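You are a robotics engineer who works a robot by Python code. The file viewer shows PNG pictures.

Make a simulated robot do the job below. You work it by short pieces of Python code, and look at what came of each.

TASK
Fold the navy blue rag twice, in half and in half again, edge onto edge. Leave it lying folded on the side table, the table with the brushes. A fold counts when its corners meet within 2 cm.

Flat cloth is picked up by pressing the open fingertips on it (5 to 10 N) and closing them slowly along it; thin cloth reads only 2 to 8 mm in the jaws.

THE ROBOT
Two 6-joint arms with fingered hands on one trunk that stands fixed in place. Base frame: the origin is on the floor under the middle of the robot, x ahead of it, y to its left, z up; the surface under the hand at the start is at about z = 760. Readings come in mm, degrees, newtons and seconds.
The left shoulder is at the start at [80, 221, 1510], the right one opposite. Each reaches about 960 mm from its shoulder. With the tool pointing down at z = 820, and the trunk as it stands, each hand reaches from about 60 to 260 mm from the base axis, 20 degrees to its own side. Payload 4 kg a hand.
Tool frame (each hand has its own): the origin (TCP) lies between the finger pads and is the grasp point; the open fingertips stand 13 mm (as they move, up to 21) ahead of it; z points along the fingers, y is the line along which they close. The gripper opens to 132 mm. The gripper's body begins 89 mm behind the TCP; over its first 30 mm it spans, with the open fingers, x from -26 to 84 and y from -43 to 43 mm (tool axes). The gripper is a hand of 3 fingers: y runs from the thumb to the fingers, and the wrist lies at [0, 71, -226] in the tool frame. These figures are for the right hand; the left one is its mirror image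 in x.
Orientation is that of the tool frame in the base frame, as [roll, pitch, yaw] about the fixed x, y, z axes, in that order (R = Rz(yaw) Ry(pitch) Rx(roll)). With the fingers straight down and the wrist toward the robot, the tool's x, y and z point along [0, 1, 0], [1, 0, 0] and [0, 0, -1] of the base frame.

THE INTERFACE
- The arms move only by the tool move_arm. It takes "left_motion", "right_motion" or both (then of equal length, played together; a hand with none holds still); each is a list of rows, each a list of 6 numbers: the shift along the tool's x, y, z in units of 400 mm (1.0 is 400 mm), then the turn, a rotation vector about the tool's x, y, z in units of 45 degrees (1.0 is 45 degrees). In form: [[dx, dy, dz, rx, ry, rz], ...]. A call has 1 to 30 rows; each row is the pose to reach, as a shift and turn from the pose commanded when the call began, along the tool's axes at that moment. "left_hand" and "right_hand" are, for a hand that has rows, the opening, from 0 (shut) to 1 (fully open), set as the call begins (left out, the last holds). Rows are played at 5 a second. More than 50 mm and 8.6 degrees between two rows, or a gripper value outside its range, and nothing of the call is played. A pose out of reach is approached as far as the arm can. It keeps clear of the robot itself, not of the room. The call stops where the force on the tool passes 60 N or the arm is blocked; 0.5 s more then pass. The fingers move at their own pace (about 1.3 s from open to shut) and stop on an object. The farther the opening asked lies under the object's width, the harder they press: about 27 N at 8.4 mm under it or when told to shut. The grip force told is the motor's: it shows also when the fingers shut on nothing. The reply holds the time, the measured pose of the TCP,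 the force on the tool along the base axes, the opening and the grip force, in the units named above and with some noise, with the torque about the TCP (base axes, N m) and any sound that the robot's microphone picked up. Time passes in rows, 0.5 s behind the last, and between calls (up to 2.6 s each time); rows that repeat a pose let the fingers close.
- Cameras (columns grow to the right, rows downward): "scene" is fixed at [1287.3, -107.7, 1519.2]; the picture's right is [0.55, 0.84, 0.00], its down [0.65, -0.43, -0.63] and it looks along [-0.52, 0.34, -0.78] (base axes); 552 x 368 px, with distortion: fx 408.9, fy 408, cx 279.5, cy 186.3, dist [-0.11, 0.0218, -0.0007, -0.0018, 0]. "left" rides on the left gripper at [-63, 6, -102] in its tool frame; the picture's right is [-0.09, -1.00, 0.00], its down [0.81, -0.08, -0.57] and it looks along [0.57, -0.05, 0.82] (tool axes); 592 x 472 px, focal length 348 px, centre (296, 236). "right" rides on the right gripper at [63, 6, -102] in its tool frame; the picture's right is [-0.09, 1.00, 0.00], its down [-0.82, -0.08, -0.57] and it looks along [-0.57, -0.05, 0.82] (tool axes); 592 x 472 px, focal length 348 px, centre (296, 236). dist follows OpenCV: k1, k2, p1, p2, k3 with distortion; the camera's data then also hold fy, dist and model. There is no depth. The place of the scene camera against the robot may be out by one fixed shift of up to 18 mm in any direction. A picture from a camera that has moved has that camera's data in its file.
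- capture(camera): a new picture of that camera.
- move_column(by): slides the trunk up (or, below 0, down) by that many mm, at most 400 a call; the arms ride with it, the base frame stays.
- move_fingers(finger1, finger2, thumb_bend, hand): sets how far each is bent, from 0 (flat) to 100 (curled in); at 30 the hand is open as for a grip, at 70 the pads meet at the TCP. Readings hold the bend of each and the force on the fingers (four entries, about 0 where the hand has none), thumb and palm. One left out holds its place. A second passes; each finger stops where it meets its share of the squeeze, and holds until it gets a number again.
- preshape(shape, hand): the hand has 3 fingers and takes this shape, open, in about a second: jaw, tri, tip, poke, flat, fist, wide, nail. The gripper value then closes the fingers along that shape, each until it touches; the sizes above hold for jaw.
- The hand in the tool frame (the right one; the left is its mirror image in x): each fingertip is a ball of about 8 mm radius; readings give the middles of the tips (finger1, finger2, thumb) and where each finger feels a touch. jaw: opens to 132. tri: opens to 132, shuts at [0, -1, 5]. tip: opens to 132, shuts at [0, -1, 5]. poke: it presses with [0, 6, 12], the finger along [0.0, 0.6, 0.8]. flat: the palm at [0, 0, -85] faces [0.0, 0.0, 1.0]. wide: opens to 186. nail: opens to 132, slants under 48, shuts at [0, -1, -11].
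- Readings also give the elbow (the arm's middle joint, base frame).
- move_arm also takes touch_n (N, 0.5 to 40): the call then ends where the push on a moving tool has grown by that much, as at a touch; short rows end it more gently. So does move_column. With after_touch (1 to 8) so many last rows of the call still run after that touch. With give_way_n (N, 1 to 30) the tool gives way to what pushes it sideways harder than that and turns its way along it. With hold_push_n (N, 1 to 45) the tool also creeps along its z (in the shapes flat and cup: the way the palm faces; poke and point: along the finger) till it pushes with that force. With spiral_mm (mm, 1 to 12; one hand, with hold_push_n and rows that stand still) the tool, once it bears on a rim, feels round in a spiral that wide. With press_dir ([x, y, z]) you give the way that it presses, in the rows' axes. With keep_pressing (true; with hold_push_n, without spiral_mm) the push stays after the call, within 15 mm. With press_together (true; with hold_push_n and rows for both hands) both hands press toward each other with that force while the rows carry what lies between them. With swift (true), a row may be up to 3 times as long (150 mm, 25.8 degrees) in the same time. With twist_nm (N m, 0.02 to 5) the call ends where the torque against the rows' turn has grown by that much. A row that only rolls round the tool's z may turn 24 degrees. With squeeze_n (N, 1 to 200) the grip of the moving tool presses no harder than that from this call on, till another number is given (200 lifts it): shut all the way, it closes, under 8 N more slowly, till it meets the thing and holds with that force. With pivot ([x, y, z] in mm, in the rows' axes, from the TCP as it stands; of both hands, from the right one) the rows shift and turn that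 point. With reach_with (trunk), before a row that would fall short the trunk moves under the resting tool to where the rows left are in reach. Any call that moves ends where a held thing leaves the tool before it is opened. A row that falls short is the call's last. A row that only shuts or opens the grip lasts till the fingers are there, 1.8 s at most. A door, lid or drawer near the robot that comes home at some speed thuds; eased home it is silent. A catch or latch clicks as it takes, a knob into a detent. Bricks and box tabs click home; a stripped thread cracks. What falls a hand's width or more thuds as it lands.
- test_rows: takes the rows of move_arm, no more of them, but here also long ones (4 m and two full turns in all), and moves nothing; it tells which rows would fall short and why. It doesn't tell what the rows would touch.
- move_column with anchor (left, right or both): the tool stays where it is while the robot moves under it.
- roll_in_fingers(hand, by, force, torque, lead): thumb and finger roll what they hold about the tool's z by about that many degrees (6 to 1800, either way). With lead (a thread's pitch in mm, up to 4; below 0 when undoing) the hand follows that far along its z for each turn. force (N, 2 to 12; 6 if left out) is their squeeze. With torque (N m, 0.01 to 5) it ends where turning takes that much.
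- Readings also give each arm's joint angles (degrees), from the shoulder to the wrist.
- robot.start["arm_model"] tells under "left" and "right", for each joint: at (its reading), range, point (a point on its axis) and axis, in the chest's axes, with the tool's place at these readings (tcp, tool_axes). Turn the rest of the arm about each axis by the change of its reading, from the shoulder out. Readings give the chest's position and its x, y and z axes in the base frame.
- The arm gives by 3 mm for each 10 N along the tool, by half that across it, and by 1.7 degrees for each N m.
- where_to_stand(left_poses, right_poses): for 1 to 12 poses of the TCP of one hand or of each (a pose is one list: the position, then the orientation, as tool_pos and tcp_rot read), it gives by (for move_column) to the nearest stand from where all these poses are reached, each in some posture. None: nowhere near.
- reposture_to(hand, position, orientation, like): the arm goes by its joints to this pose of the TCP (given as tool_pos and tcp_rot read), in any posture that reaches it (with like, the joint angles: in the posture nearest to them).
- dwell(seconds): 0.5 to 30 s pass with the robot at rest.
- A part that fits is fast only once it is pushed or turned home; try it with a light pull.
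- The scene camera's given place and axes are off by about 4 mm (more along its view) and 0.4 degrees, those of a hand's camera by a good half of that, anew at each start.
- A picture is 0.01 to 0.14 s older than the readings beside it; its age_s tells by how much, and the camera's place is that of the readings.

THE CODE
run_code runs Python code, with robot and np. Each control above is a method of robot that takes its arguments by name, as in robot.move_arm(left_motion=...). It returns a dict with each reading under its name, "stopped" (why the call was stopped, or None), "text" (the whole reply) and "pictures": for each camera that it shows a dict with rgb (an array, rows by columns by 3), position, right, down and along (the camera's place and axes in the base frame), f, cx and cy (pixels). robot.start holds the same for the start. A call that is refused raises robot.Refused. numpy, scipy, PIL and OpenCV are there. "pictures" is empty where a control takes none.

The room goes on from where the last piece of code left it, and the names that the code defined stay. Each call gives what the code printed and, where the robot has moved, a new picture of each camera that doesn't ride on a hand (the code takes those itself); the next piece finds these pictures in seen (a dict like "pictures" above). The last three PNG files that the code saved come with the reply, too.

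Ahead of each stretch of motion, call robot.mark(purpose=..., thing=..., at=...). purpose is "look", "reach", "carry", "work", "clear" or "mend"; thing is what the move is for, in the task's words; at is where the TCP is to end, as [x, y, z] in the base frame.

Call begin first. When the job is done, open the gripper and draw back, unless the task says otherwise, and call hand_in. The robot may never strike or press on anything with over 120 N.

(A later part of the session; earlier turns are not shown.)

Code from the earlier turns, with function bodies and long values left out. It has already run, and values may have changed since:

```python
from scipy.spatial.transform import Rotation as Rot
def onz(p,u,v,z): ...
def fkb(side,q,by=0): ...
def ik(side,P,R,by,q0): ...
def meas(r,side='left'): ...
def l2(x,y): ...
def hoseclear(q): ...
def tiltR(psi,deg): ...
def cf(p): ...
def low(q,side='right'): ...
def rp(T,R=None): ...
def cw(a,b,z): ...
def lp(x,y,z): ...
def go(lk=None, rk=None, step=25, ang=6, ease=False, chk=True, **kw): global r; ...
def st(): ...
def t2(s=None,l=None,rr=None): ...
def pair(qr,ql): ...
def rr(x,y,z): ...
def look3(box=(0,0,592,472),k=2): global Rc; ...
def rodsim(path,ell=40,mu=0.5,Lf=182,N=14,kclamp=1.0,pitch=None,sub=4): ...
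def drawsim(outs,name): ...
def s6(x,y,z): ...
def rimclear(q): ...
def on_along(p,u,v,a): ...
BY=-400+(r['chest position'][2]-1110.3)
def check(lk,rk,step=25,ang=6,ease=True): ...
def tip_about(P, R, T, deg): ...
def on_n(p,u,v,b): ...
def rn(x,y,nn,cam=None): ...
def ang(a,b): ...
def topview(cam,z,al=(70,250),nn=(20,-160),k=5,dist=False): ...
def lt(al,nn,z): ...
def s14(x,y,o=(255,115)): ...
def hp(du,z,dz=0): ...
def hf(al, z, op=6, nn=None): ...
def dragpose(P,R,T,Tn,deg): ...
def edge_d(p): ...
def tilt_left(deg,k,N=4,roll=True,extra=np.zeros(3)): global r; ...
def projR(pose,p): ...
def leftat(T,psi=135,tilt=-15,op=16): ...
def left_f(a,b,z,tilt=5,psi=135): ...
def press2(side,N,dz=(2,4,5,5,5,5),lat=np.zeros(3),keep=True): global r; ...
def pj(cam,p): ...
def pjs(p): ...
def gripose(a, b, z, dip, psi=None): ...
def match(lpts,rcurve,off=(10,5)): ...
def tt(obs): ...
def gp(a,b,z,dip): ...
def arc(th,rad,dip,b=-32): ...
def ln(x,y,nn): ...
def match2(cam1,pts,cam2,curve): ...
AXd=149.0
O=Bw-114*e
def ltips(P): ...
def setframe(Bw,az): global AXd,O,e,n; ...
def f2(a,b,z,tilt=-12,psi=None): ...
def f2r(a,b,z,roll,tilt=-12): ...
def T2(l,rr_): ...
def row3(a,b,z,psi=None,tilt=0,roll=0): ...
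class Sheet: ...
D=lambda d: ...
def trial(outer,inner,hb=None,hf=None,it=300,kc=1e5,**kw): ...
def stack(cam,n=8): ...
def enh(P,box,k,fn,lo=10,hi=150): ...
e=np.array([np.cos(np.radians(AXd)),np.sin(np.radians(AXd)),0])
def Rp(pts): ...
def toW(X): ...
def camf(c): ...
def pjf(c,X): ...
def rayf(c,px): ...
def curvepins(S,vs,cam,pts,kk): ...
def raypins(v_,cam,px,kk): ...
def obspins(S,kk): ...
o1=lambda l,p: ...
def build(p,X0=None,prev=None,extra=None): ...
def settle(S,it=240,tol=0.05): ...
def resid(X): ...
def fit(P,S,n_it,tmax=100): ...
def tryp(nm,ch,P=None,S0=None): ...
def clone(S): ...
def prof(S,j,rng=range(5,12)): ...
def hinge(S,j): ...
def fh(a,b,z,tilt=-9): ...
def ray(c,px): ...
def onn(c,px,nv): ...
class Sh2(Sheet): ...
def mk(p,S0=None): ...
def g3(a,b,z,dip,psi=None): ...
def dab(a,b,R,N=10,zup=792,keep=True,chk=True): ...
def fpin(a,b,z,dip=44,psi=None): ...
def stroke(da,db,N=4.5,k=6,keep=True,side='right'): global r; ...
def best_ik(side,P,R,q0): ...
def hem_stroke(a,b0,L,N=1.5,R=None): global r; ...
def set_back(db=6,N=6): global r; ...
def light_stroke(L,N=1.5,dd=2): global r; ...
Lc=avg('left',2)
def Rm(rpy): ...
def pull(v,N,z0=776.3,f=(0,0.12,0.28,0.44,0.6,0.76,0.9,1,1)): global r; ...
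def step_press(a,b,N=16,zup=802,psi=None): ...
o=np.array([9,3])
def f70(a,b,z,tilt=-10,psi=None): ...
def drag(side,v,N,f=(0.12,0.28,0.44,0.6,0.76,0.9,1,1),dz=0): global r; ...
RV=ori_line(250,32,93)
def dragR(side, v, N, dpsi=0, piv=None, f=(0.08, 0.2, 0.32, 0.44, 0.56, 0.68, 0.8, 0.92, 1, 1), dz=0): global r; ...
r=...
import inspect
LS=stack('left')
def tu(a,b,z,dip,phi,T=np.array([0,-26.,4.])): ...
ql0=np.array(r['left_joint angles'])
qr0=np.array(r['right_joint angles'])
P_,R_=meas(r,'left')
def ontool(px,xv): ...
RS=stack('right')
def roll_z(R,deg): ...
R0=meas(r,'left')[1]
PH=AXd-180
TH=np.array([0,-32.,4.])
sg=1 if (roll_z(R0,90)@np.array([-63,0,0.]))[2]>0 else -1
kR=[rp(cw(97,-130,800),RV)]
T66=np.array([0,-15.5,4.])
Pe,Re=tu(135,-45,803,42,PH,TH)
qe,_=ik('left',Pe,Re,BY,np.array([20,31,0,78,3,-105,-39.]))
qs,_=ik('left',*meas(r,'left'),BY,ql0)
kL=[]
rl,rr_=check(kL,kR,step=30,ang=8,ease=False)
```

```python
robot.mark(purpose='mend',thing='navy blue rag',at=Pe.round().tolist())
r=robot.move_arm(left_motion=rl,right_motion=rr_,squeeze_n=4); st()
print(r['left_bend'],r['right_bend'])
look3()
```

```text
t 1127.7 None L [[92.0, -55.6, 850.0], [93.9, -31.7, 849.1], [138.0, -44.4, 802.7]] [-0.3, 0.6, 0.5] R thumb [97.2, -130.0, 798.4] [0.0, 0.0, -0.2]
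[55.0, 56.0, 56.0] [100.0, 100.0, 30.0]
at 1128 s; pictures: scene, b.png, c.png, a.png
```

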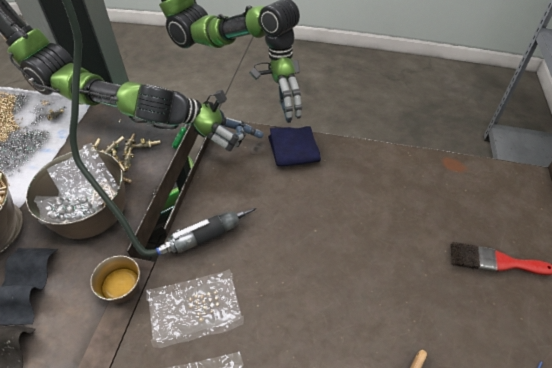

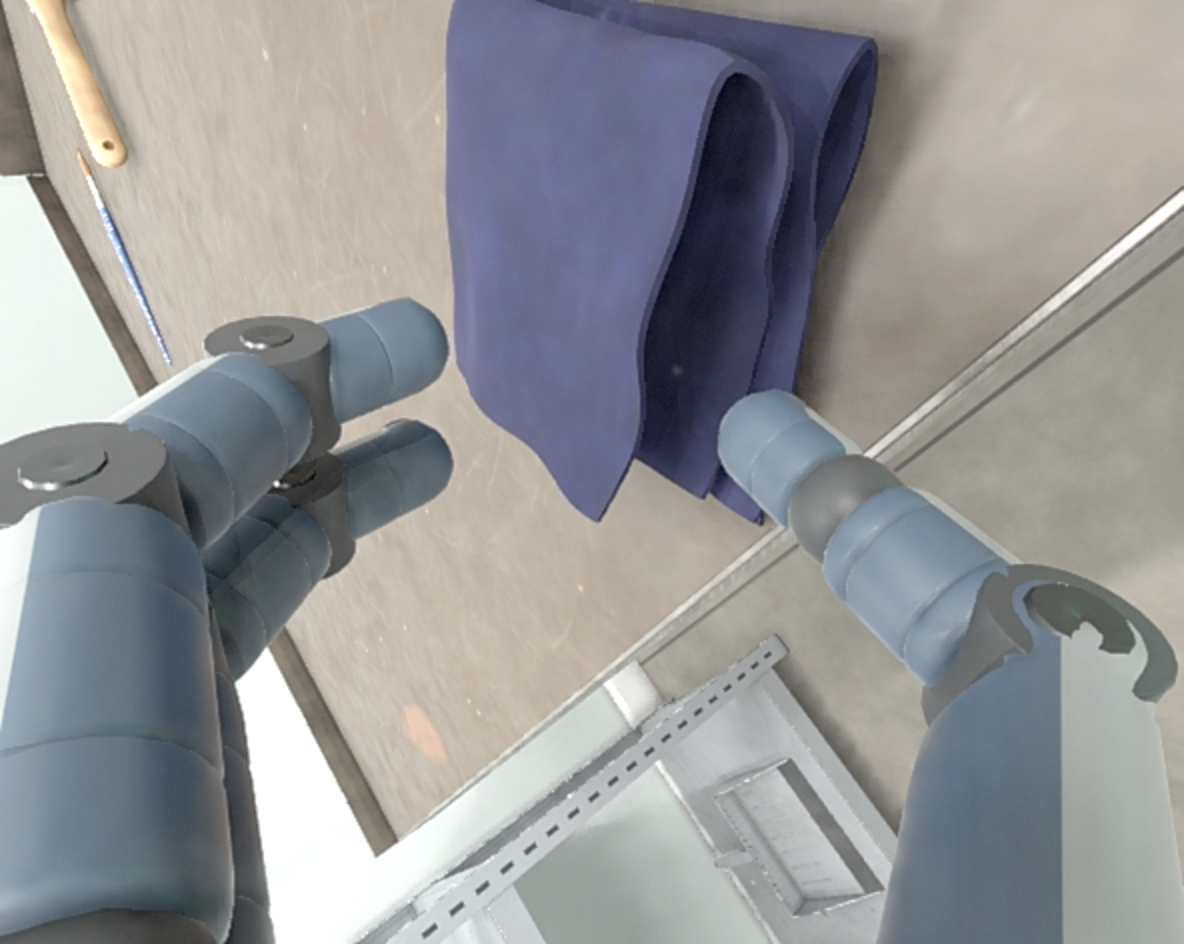

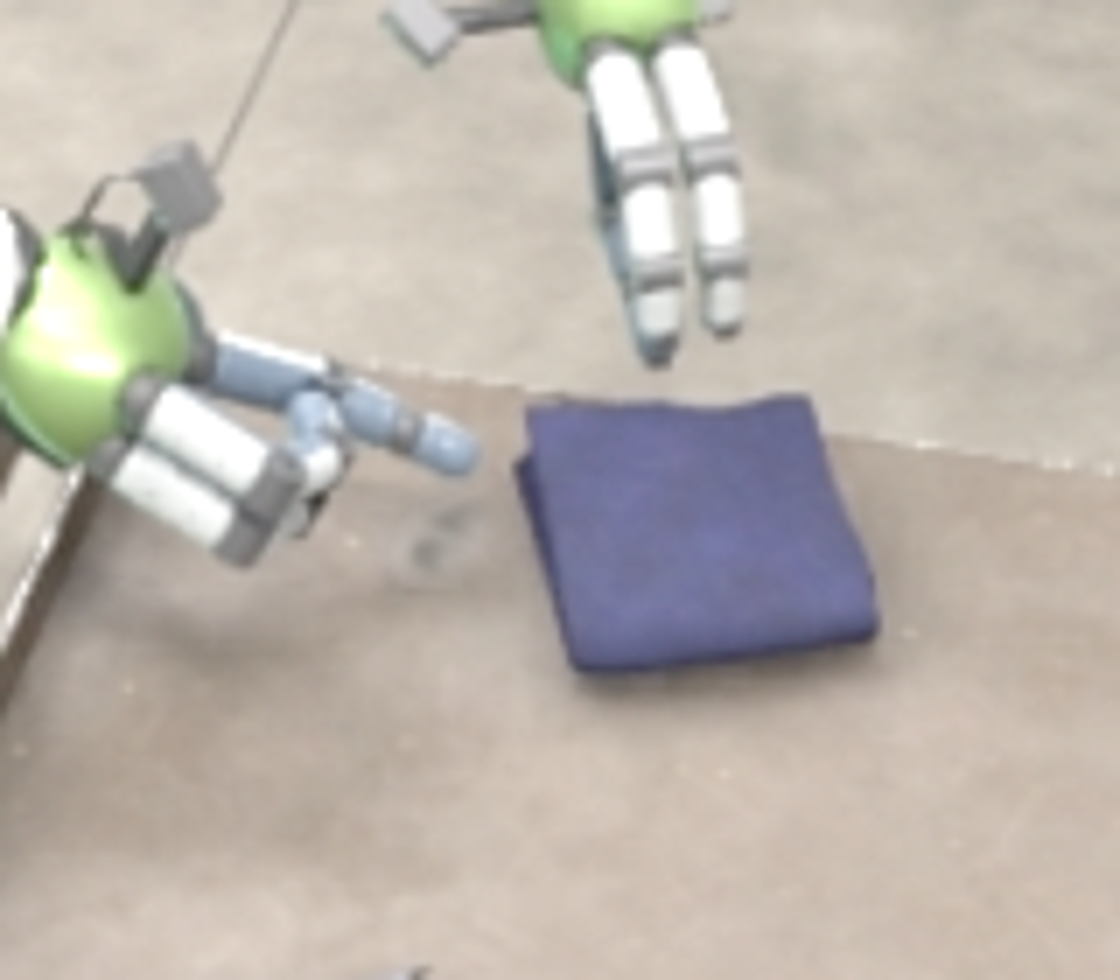

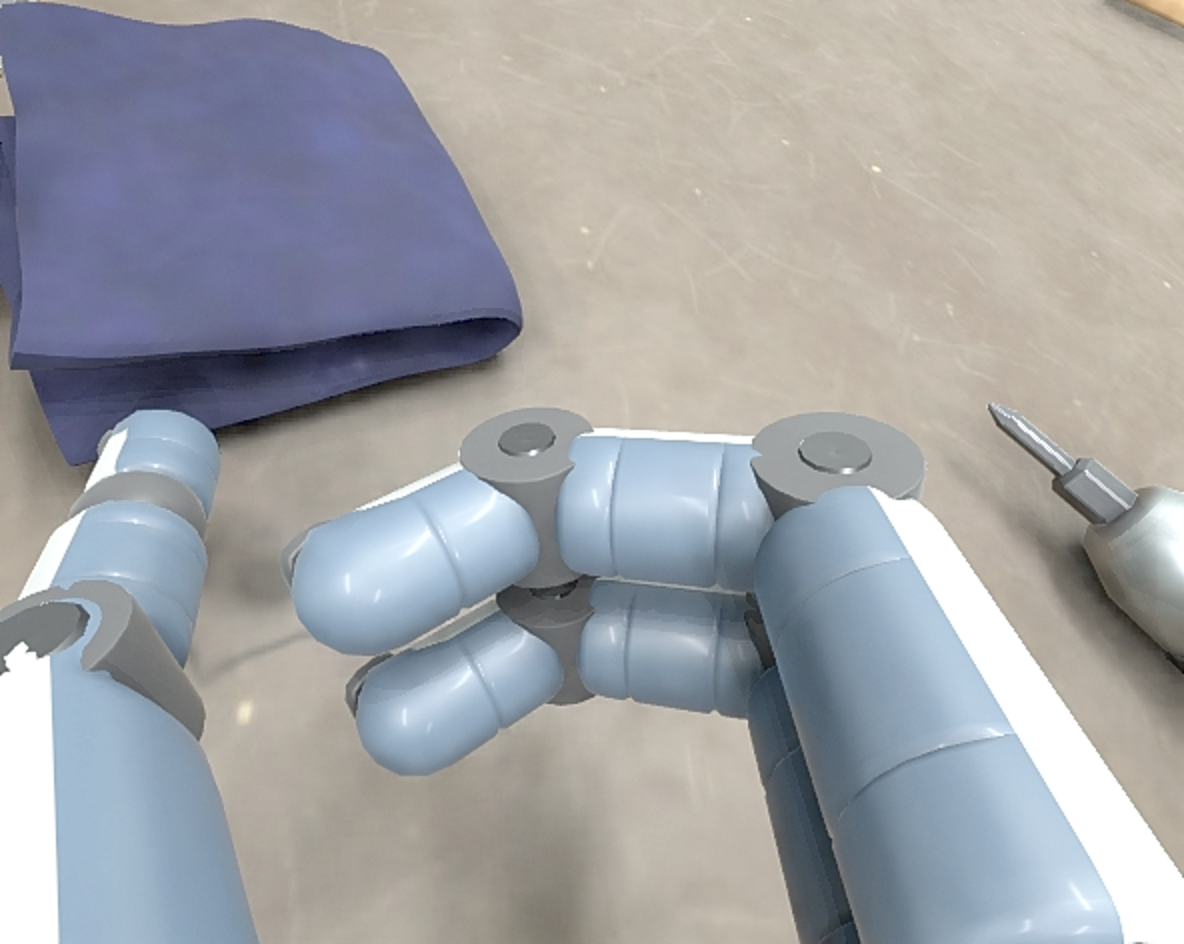

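```python
def LL(p_old,p_new,c0=None): return tt([(LS if c0 is None else c0,p_old),(Lc,p_new)])
print('C',LL((528,147),(598,520))); print('D',LL((391,149),(704,497))); print('A',LL((311,149),(760,522)))
print('NR',LL((462,600),(738,62)),T2((738,62),(12,362))); print('NL',LL((387,552),(868,40)),T2((868,40),(72,462)))
for px in [(738,62),(712,100),(700,150),(680,210),(655,275),(642,330),(642,400),(635,460)]: print('C',px,[cf(onz(Lc,*l2(*px),z)).tolist() for z in (797,802)])
for px in [(765,80),(785,115),(790,170),(772,240),(768,300),(757,370)]: print('D',px,[cf(onz(Lc,*l2(*px),z)).tolist() for z in (775,785,795)])
for px in [(868,40),(840,75),(820,140),(815,200),(815,270),(803,350)]: print('A',px,[cf(onz(Lc,*l2(*px),z)).tolist() for z in (765,770,775)])
```

```text
C ([95.0, 1.5, 800.3], [1.1, 1.1])
D ([108.0, -2.8, 775.4], [1.0, 1.0])
A ([122.6, -2.6, 771.7], [0.5, 0.5])
NR ([112.1, -101.2, 800.7], [0.6, 0.6]) ([113.6, -102.0, 802.5], [1.0, 1.0])
NL ([115.2, -105.4, 769.8], [0.3, 0.3]) ([115.6, -105.5, 770.8], [0.2, 0.2])
C (738, 62) [[108.5, -100.9, 797.0], [112.3, -101.3, 802.0]]
C (712, 100) [[104.5, -94.9, 797.0], [108.6, -95.6, 802.0]]
C (700, 150) [[103.8, -86.9, 797.0], [107.8, -88.0, 802.0]]
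C (680, 210) [[101.4, -76.1, 797.0], [105.6, -77.7, 802.0]]
C (655, 275) [[97.6, -62.4, 797.0], [102.0, -64.7, 802.0]]
C (642, 330) [[96.3, -50.0, 797.0], [100.7, -52.9, 802.0]]
C (642, 400) [[99.2, -34.4, 797.0], [103.4, -38.0, 802.0]]
C (635, 460) [[99.8, -18.6, 797.0], [104.0, -22.9, 802.0]]
D (765, 80) [[98.8, -97.0, 775.0], [105.9, -98.0, 785.0], [112.9, -99.0, 795.0]]
D (785, 115) [[104.9, -92.0, 775.0], [111.5, -93.4, 785.0], [118.1, -94.8, 795.0]]
D (790, 170) [[108.8, -83.1, 775.0], [115.1, -85.2, 785.0], [121.3, -87.3, 795.0]]
D (772, 240) [[108.5, -69.6, 775.0], [114.8, -72.7, 785.0], [121.1, -75.9, 795.0]]
D (768, 300) [[111.0, -57.6, 775.0], [117.1, -61.7, 785.0], [123.2, -65.8, 795.0]]
D (757, 370) [[112.5, -41.7, 775.0], [118.5, -47.1, 785.0], [124.5, -52.5, 795.0]]
A (868, 40) [[112.1, -105.2, 765.0], [114.9, -105.3, 770.0], [117.7, -105.5, 775.0]]
A (840, 75) [[108.3, -99.1, 765.0], [111.2, -99.5, 770.0], [114.2, -99.9, 775.0]]
A (820, 140) [[107.6, -87.7, 765.0], [110.6, -88.5, 770.0], [113.5, -89.3, 775.0]]
A (815, 200) [[110.0, -76.8, 765.0], [112.8, -78.0, 770.0], [115.7, -79.2, 775.0]]
A (815, 270) [[114.3, -63.5, 765.0], [117.0, -65.2, 770.0], [119.7, -66.9, 775.0]]
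A (803, 350) [[116.8, -45.9, 765.0], [119.4, -48.2, 770.0], [122.0, -50.6, 775.0]]
at 1128 s; pictures: none, as the robot has not moved
```

```python
robot.mark(purpose='mend',thing='navy blue rag',at=rp(cw(97,-100,773),RV)[0].round().tolist())
go(None,[rp(cw(97,-112,788),RV),rp(cw(97,-100.5,784),RV)],step=10)
press2('right',5,dz=(3,6,9,11,11,11))
r=robot.move_fingers(hand='left',finger1=58,finger2=58,thumb_bend=66); st(); print(r['left_fingertips'],r['left_bend'])
look3()
```

```text
rows 4 err 0.0 gap 50.0 hose 100.0 low 878.0
t 1129.1 None L [[92.2, -55.6, 850.2], [94.0, -31.7, 849.3], [138.0, -44.4, 802.8]] [0.4, -0.1, -0.5] R thumb [99.0, -101.5, 785.6] [0.6, -0.5, 1.1]
t 1130.6 None L [[92.4, -56.0, 850.5], [94.2, -32.1, 849.6], [138.2, -44.8, 803.1]] [0.5, -0.1, 0.5] R thumb [99.0, -100.9, 770.7] [0.2, -0.6, 6.8]
t 1132.0 None L [[92.7, -57.1, 848.1], [93.7, -34.0, 849.2], [129.3, -45.1, 809.5]] [0.2, 0.7, 0.1] R thumb [98.7, -100.7, 770.8] [-1.2, -0.4, 5.9]
[[-11.5, 30.4, 6.3], [11.6, 30.5, 4.9], [0.3, -22.8, 5.0]] [57.0, 57.0, 63.0]
at 1132 s; pictures: scene, b.png, c.png, a.png
```

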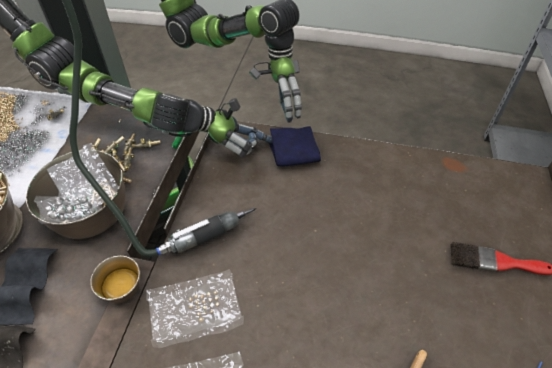

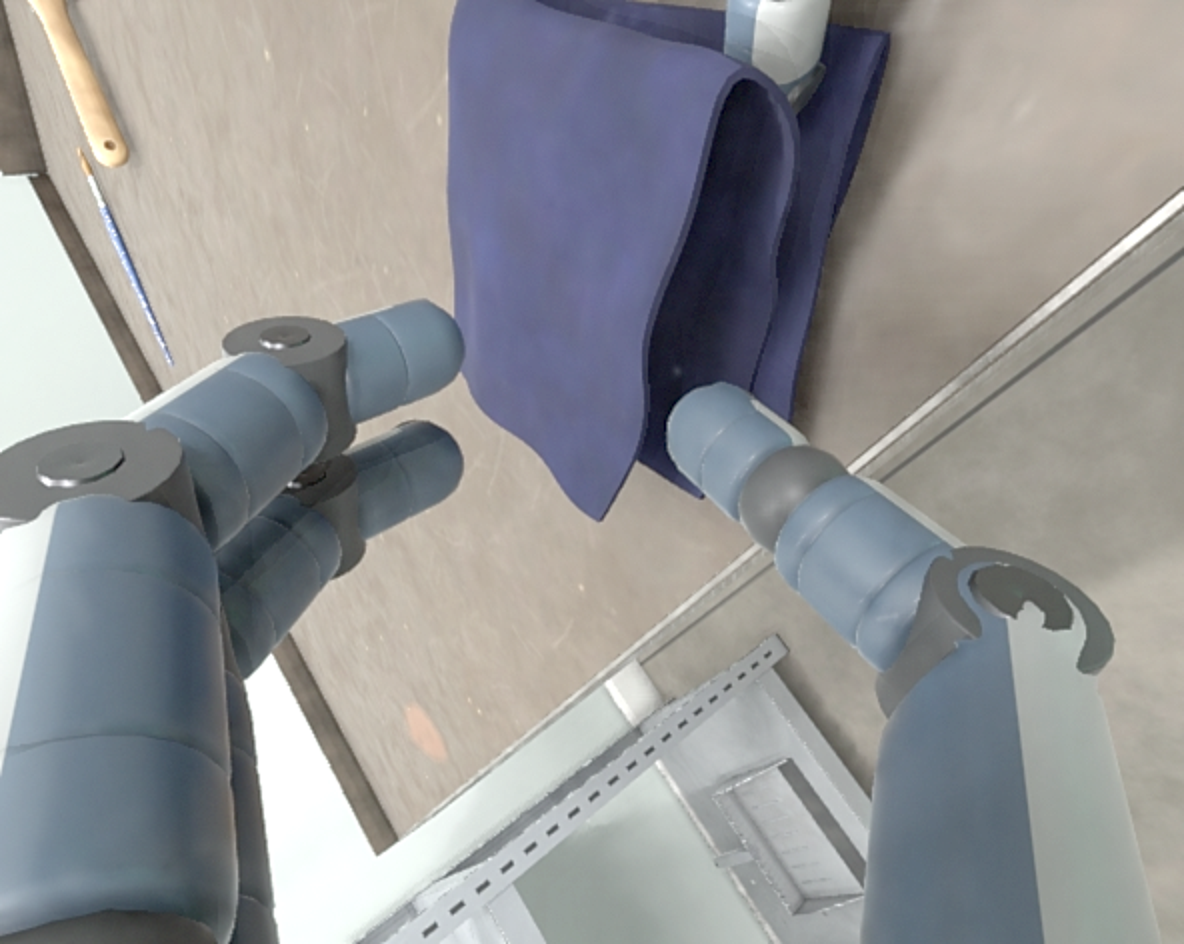

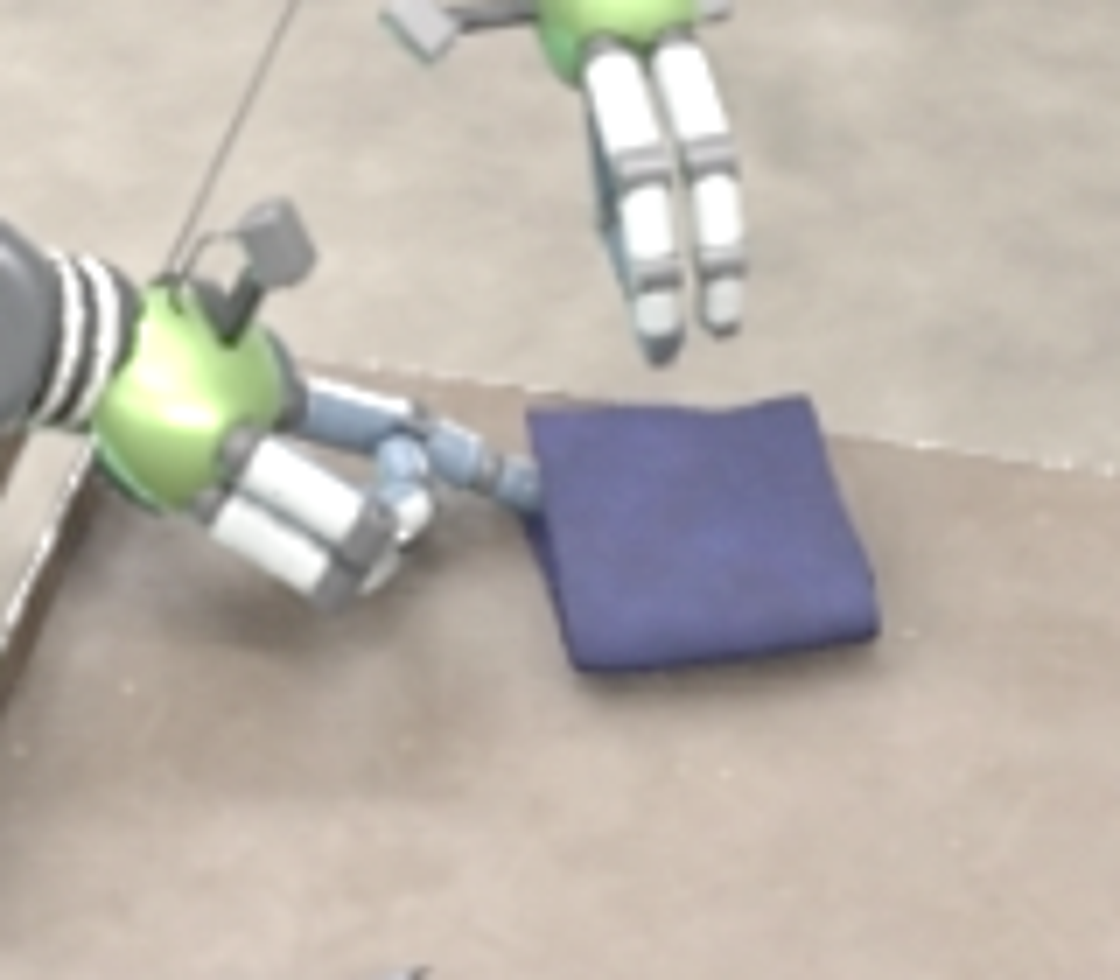

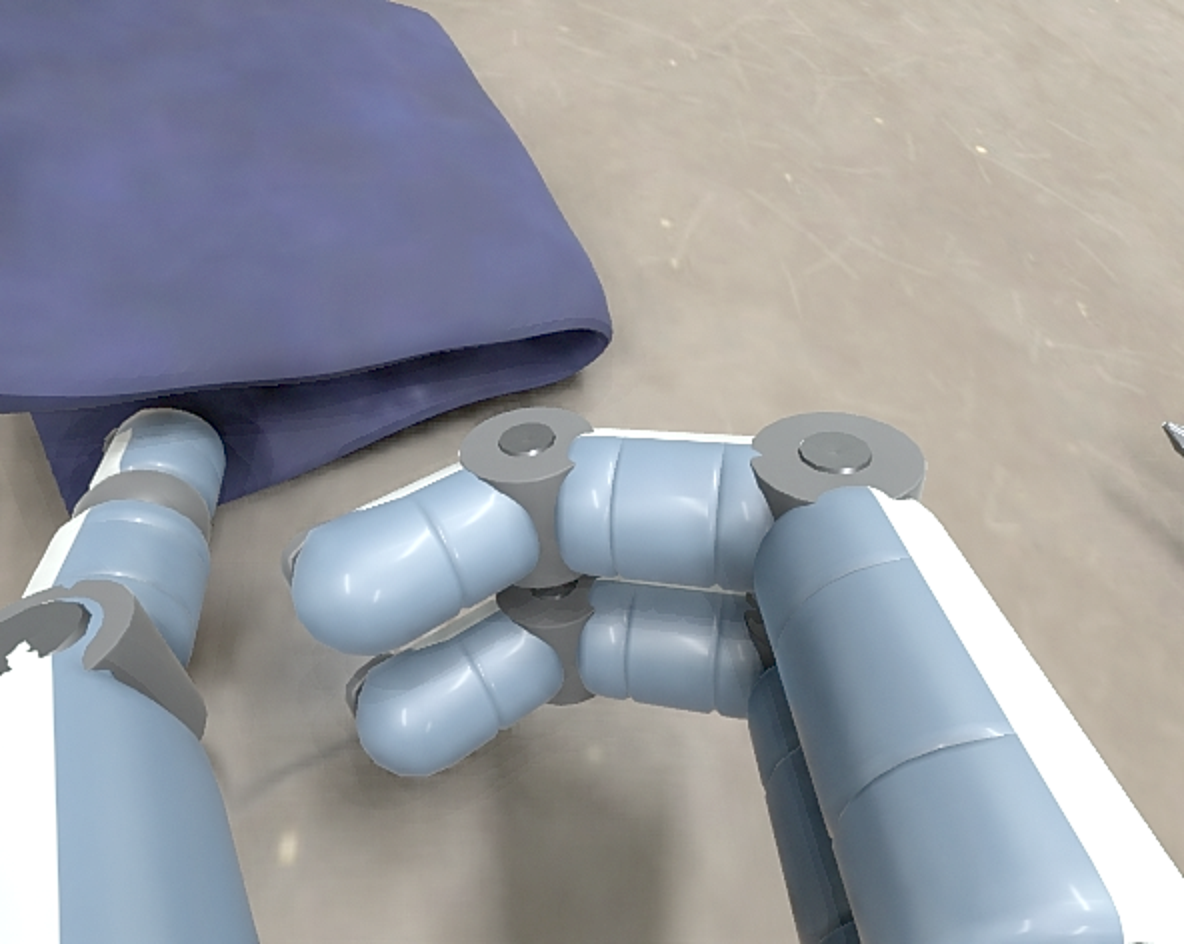

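```python
T66=np.array([0,-18,5.])
k1=tu(124,-58,793,42,PH,T66)
robot.mark(purpose='mend',thing='navy blue rag',at=tu(91,-62,790,42,PH,T66)[0].round().tolist())
go([k1],None,step=12,chk=False); print(r['left_fingertips'],r['left_bend'])
T66=np.array(r['left_fingertips'][2]); T66[0]=0
go([tu(108,-59,790.5,42,PH,T66),tu(91,-62,790,42,PH,T66)],None,step=9,chk=False); print(r['left_fingertips'],r['left_bend'])
look3()
```

```text
t 1133.2 None L [[91.7, -69.5, 827.4], [92.7, -46.4, 828.5], [124.2, -56.9, 794.4]] [-0.7, -0.3, -0.4] R thumb [98.7, -100.7, 770.8] [-0.7, -0.1, 5.6]
[[-11.5, 30.4, 6.3], [11.6, 30.5, 4.9], [0.9, -15.9, 4.3]] [57.0, 57.0, 66.0]
t 1134.5 None L [[57.2, -73.0, 824.7], [58.3, -49.9, 825.5], [89.8, -60.9, 791.6]] [-0.6, -0.5, -0.4] R thumb [98.7, -100.7, 770.8] [-1.1, -0.9, 5.2]
[[-11.5, 30.4, 6.3], [11.6, 30.5, 4.9], [0.9, -15.9, 4.3]] [57.0, 57.0, 66.0]
at 1135 s; pictures: scene, b.png, c.png, a.png
```

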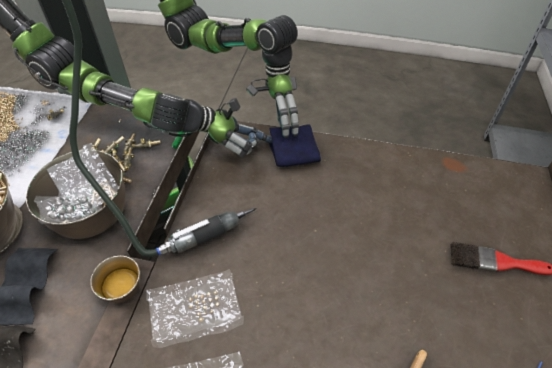

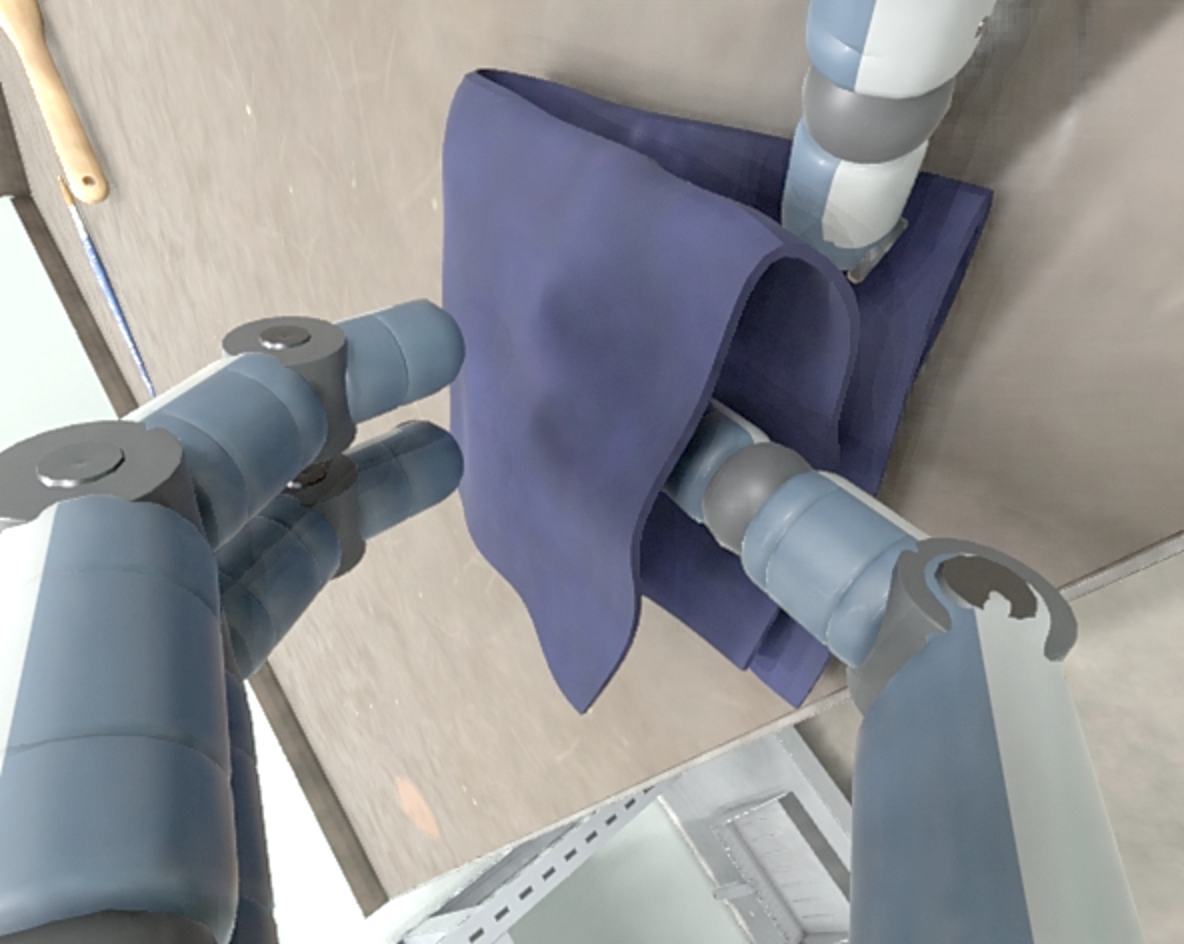

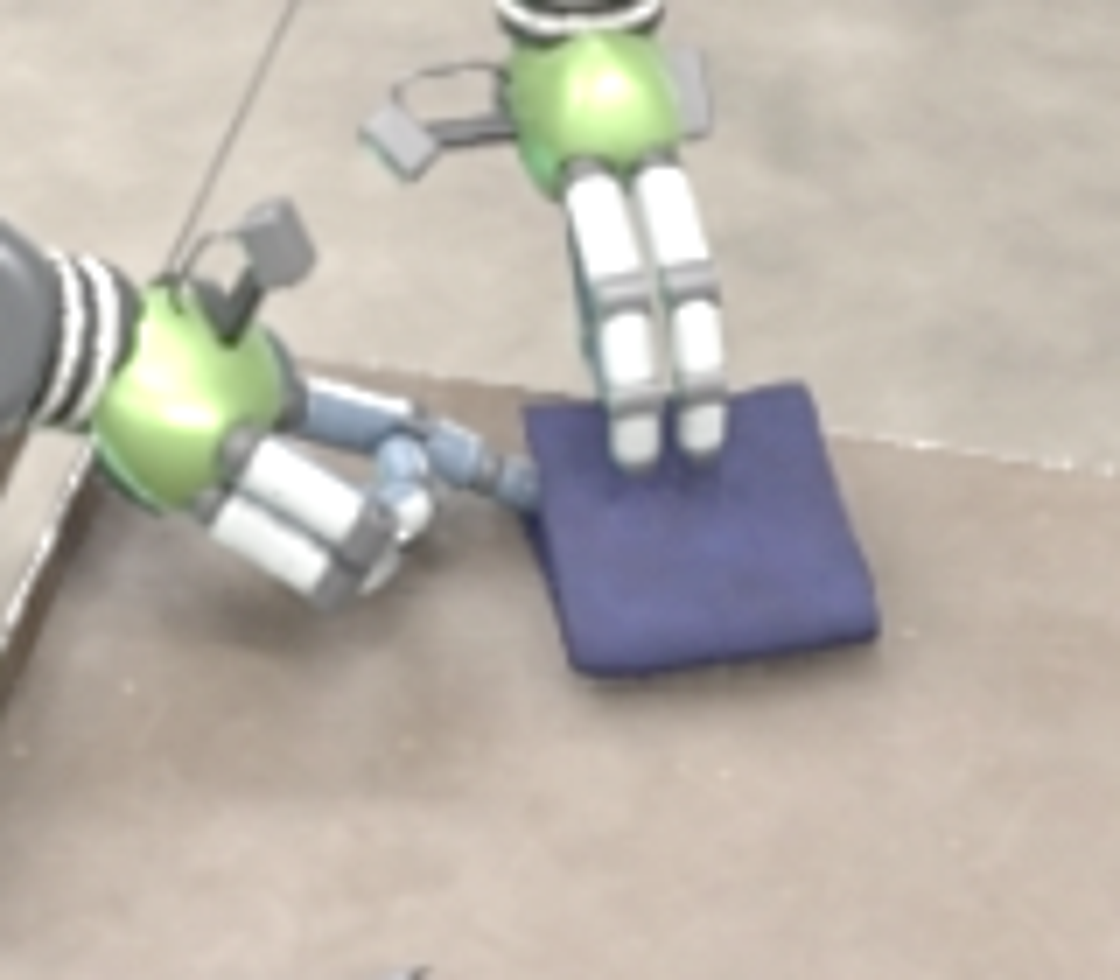

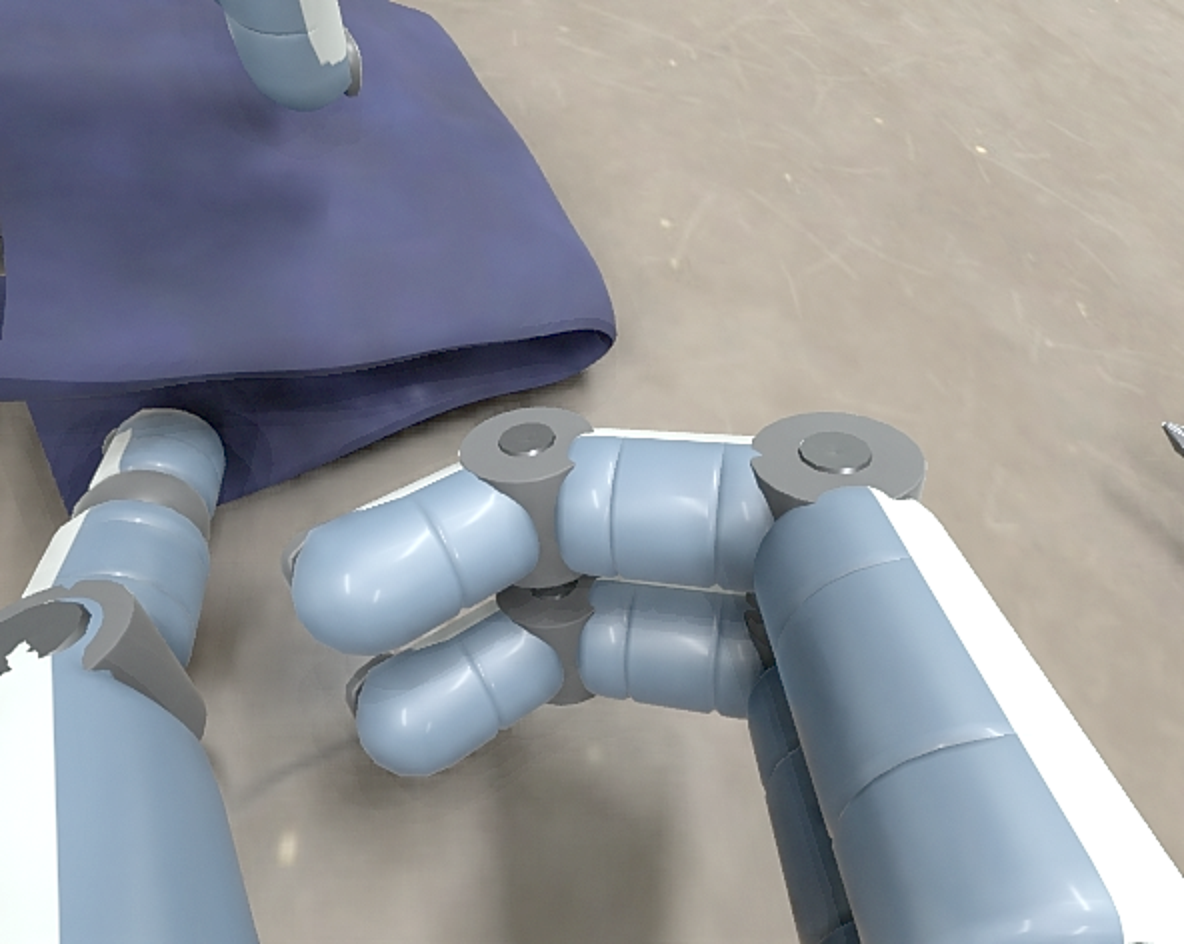

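```python
r=robot.move_fingers(hand='left',finger1=82,finger2=82); print(r['left_fingertips'],r['left_bend'],r['left_finger forces'])
for i in range(4):
    b0=r['left_bend'][0]; r=robot.dwell(seconds=0.6); print(r['left_fingertips'],r['left_bend'],r['left_finger forces'])
    if abs(r['left_bend'][0]-b0)<1: break
st(); look3()
```

```text
[[-12.7, 16.7, 3.9], [11.9, 17.9, 2.6], [0.9, -15.9, 4.3]] [66.0, 66.0, 66.0] [0.0, 0.0, 0.0, 0.1, 0.0, 0.1]
[[-11.9, 10.5, -1.0], [12.3, 9.9, -1.6], [0.9, -15.9, 4.3]] [71.0, 71.0, 66.0] [0.0, 0.0, 0.0, 0.0, 0.0, 0.0]
[[-12.2, 3.2, -3.8], [11.9, 4.1, -3.2], [0.9, -15.9, 4.3]] [74.0, 74.0, 66.0] [0.0, 0.0, 0.1, 0.0, 0.0, 0.1]
[[-11.2, -1.5, -7.0], [12.0, -1.1, -7.1], [0.9, -15.9, 4.3]] [77.0, 77.0, 66.0] [0.0, 0.1, 0.1, 0.0, 0.0, 0.0]
[[-12.3, -4.6, -9.6], [12.2, -4.2, -8.0], [0.9, -15.9, 4.3]] [79.0, 78.0, 66.0] [0.1, 0.0, 0.1, 0.1, 0.1, 0.0]
t 1138.4 None L [[92.8, -74.1, 809.6], [91.4, -49.6, 808.7], [90.1, -61.0, 791.8]] [0.9, -0.4, -0.7] R thumb [98.7, -100.7, 770.8] [-0.8, 0.0, 5.9]
at 1138 s; pictures: scene, b.png, c.png, a.png
```

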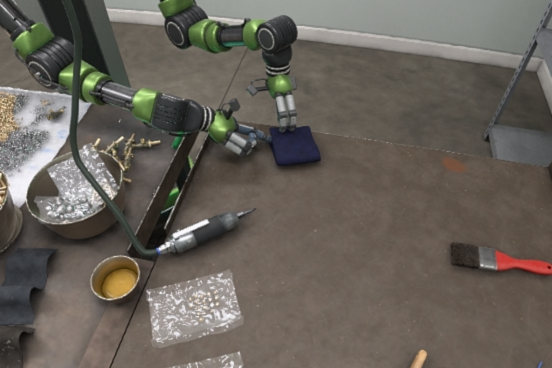

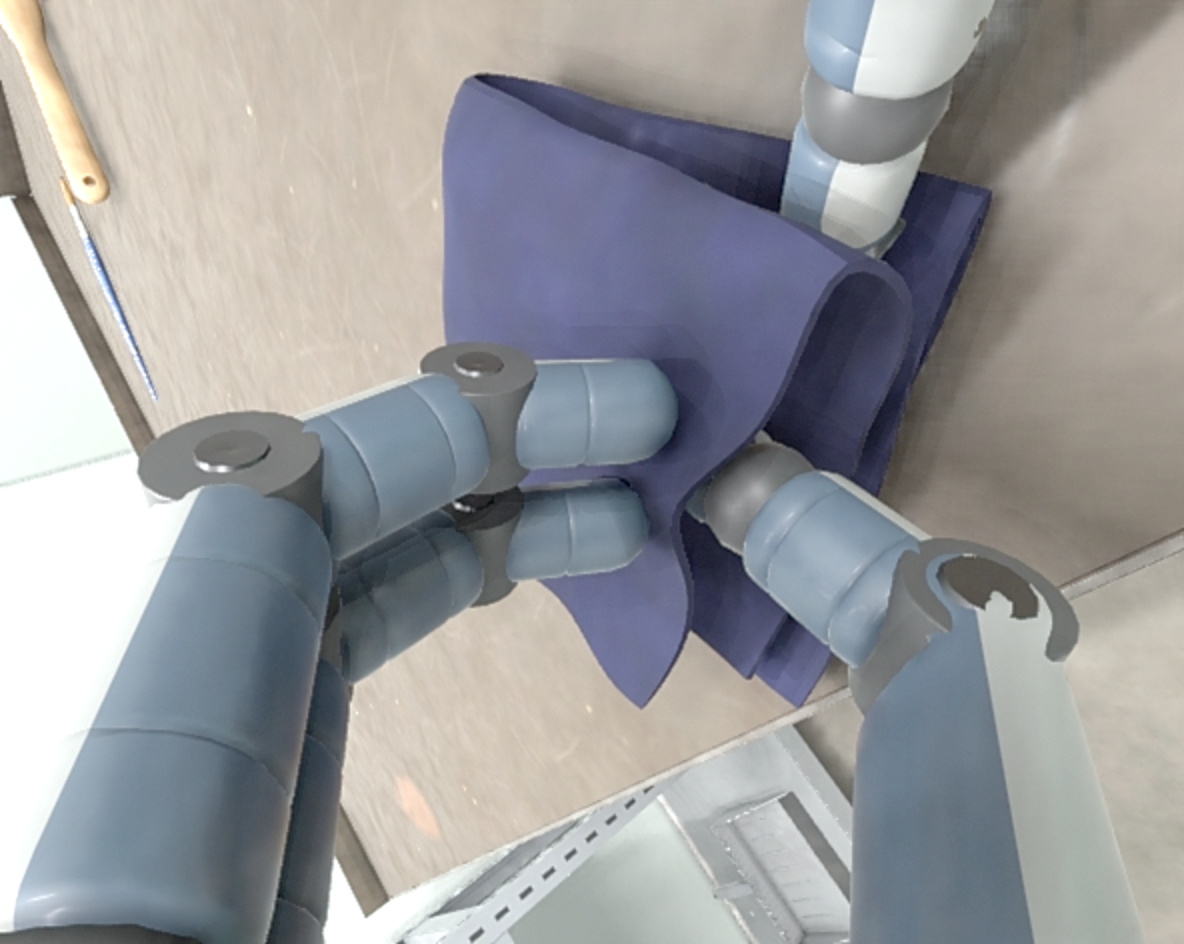

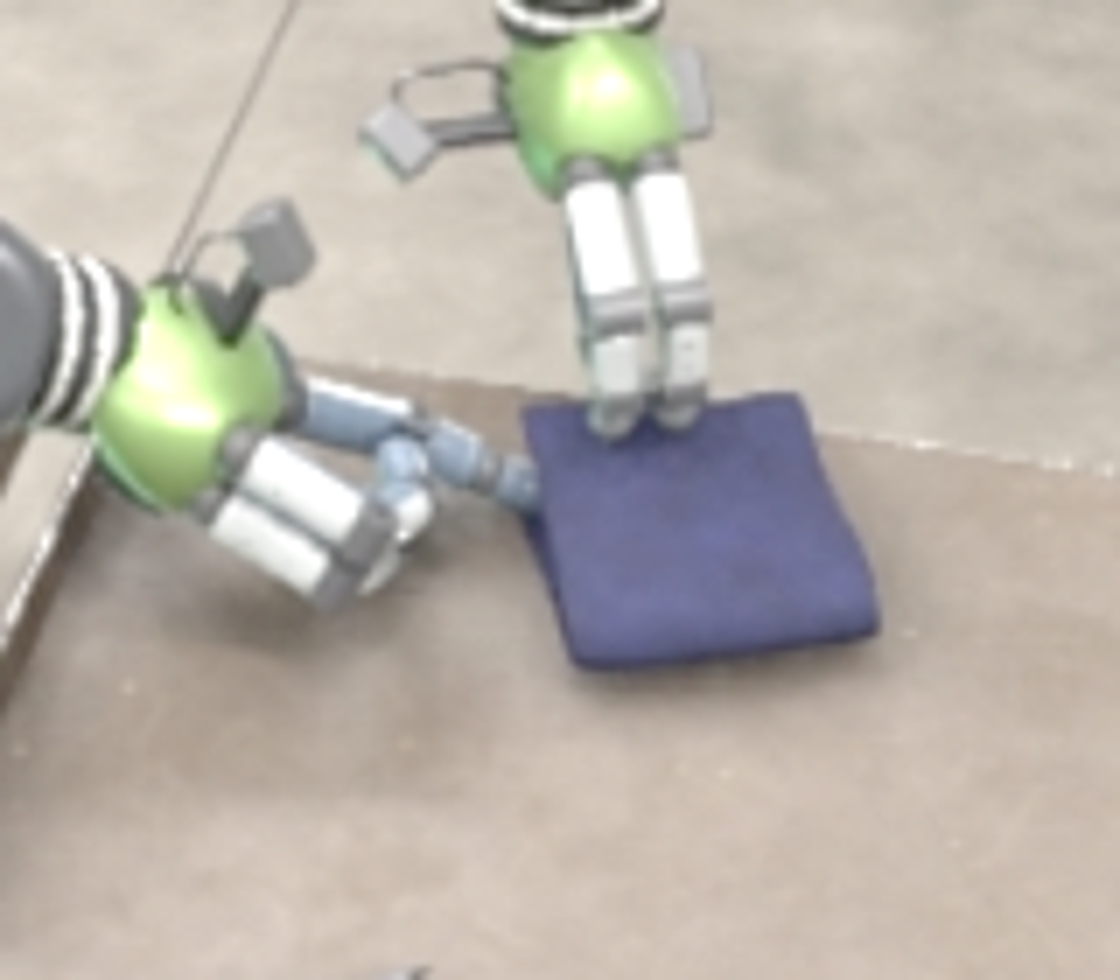

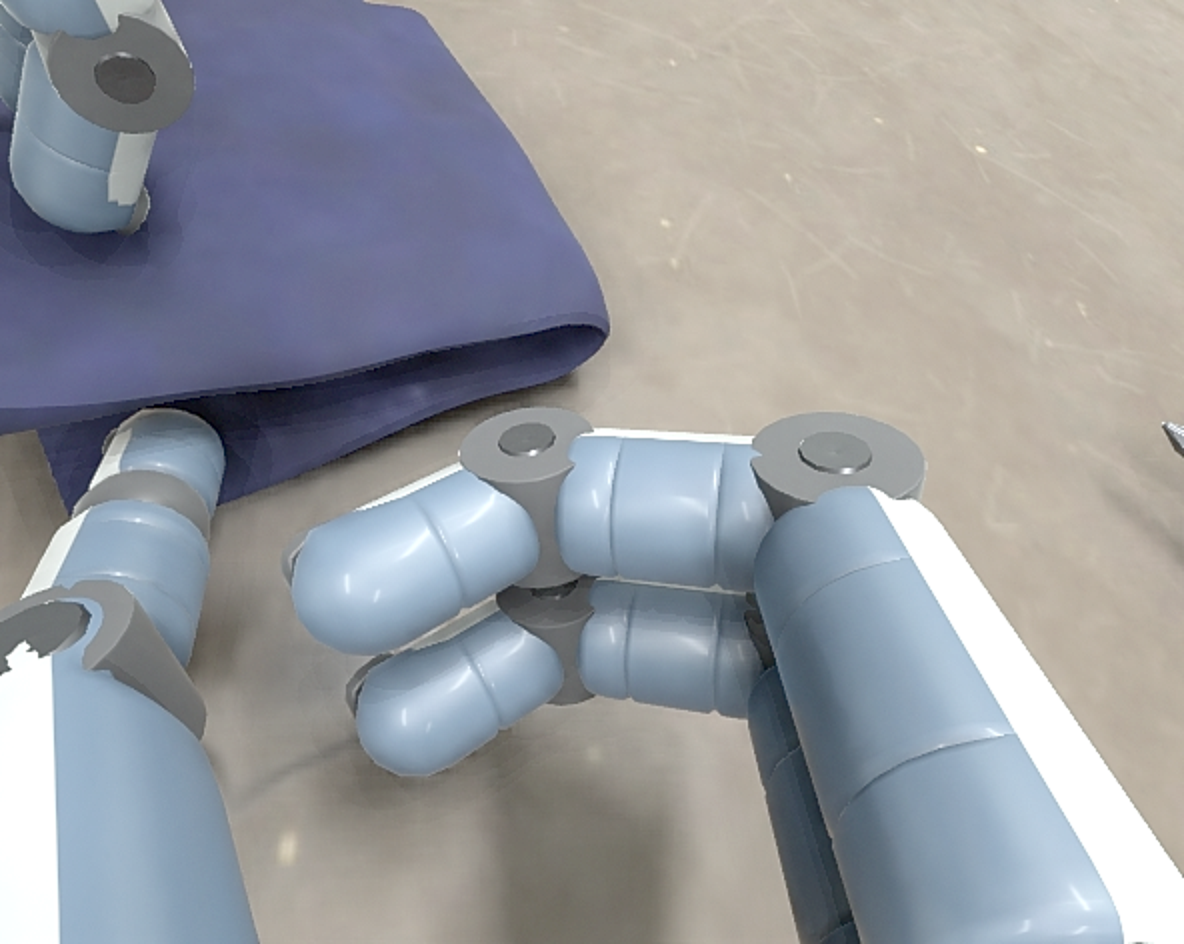

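```python
r=robot.move_fingers(hand='left',finger1=79,finger2=79,thumb_bend=73); print(r['left_fingertips'],r['left_bend'],r['left_finger forces'])
r=robot.dwell(seconds=0.6); print(r['left_fingertips'],r['left_bend'],r['left_finger forces'])
st(); look3()
print('A',lp(800,707,772),'D',lp(750,678,776))
```

```text
[[-11.8, -5.9, -7.9], [12.2, -5.5, -7.1], [0.0, -15.6, 4.5]] [79.0, 78.0, 67.0] [0.0, 0.1, 0.1, 0.1, 0.0, 0.0]
[[-11.8, -5.9, -7.9], [11.6, -6.2, -5.6], [-0.4, -17.4, 4.5]] [79.0, 78.0, 67.0] [0.1, 0.0, 0.0, 0.0, 0.0, 0.0]
t 1140.0 None L [[92.4, -73.7, 807.5], [90.9, -50.3, 805.6], [91.0, -62.4, 790.6]] [0.1, 0.6, -0.3] R thumb [98.7, -100.7, 770.8] [-0.9, -0.3, 5.5]
A [121.4   0.8 772. ] D [110.1  -0.8 776. ]
at 1140 s; pictures: scene, b.png, c.png, a.png
```

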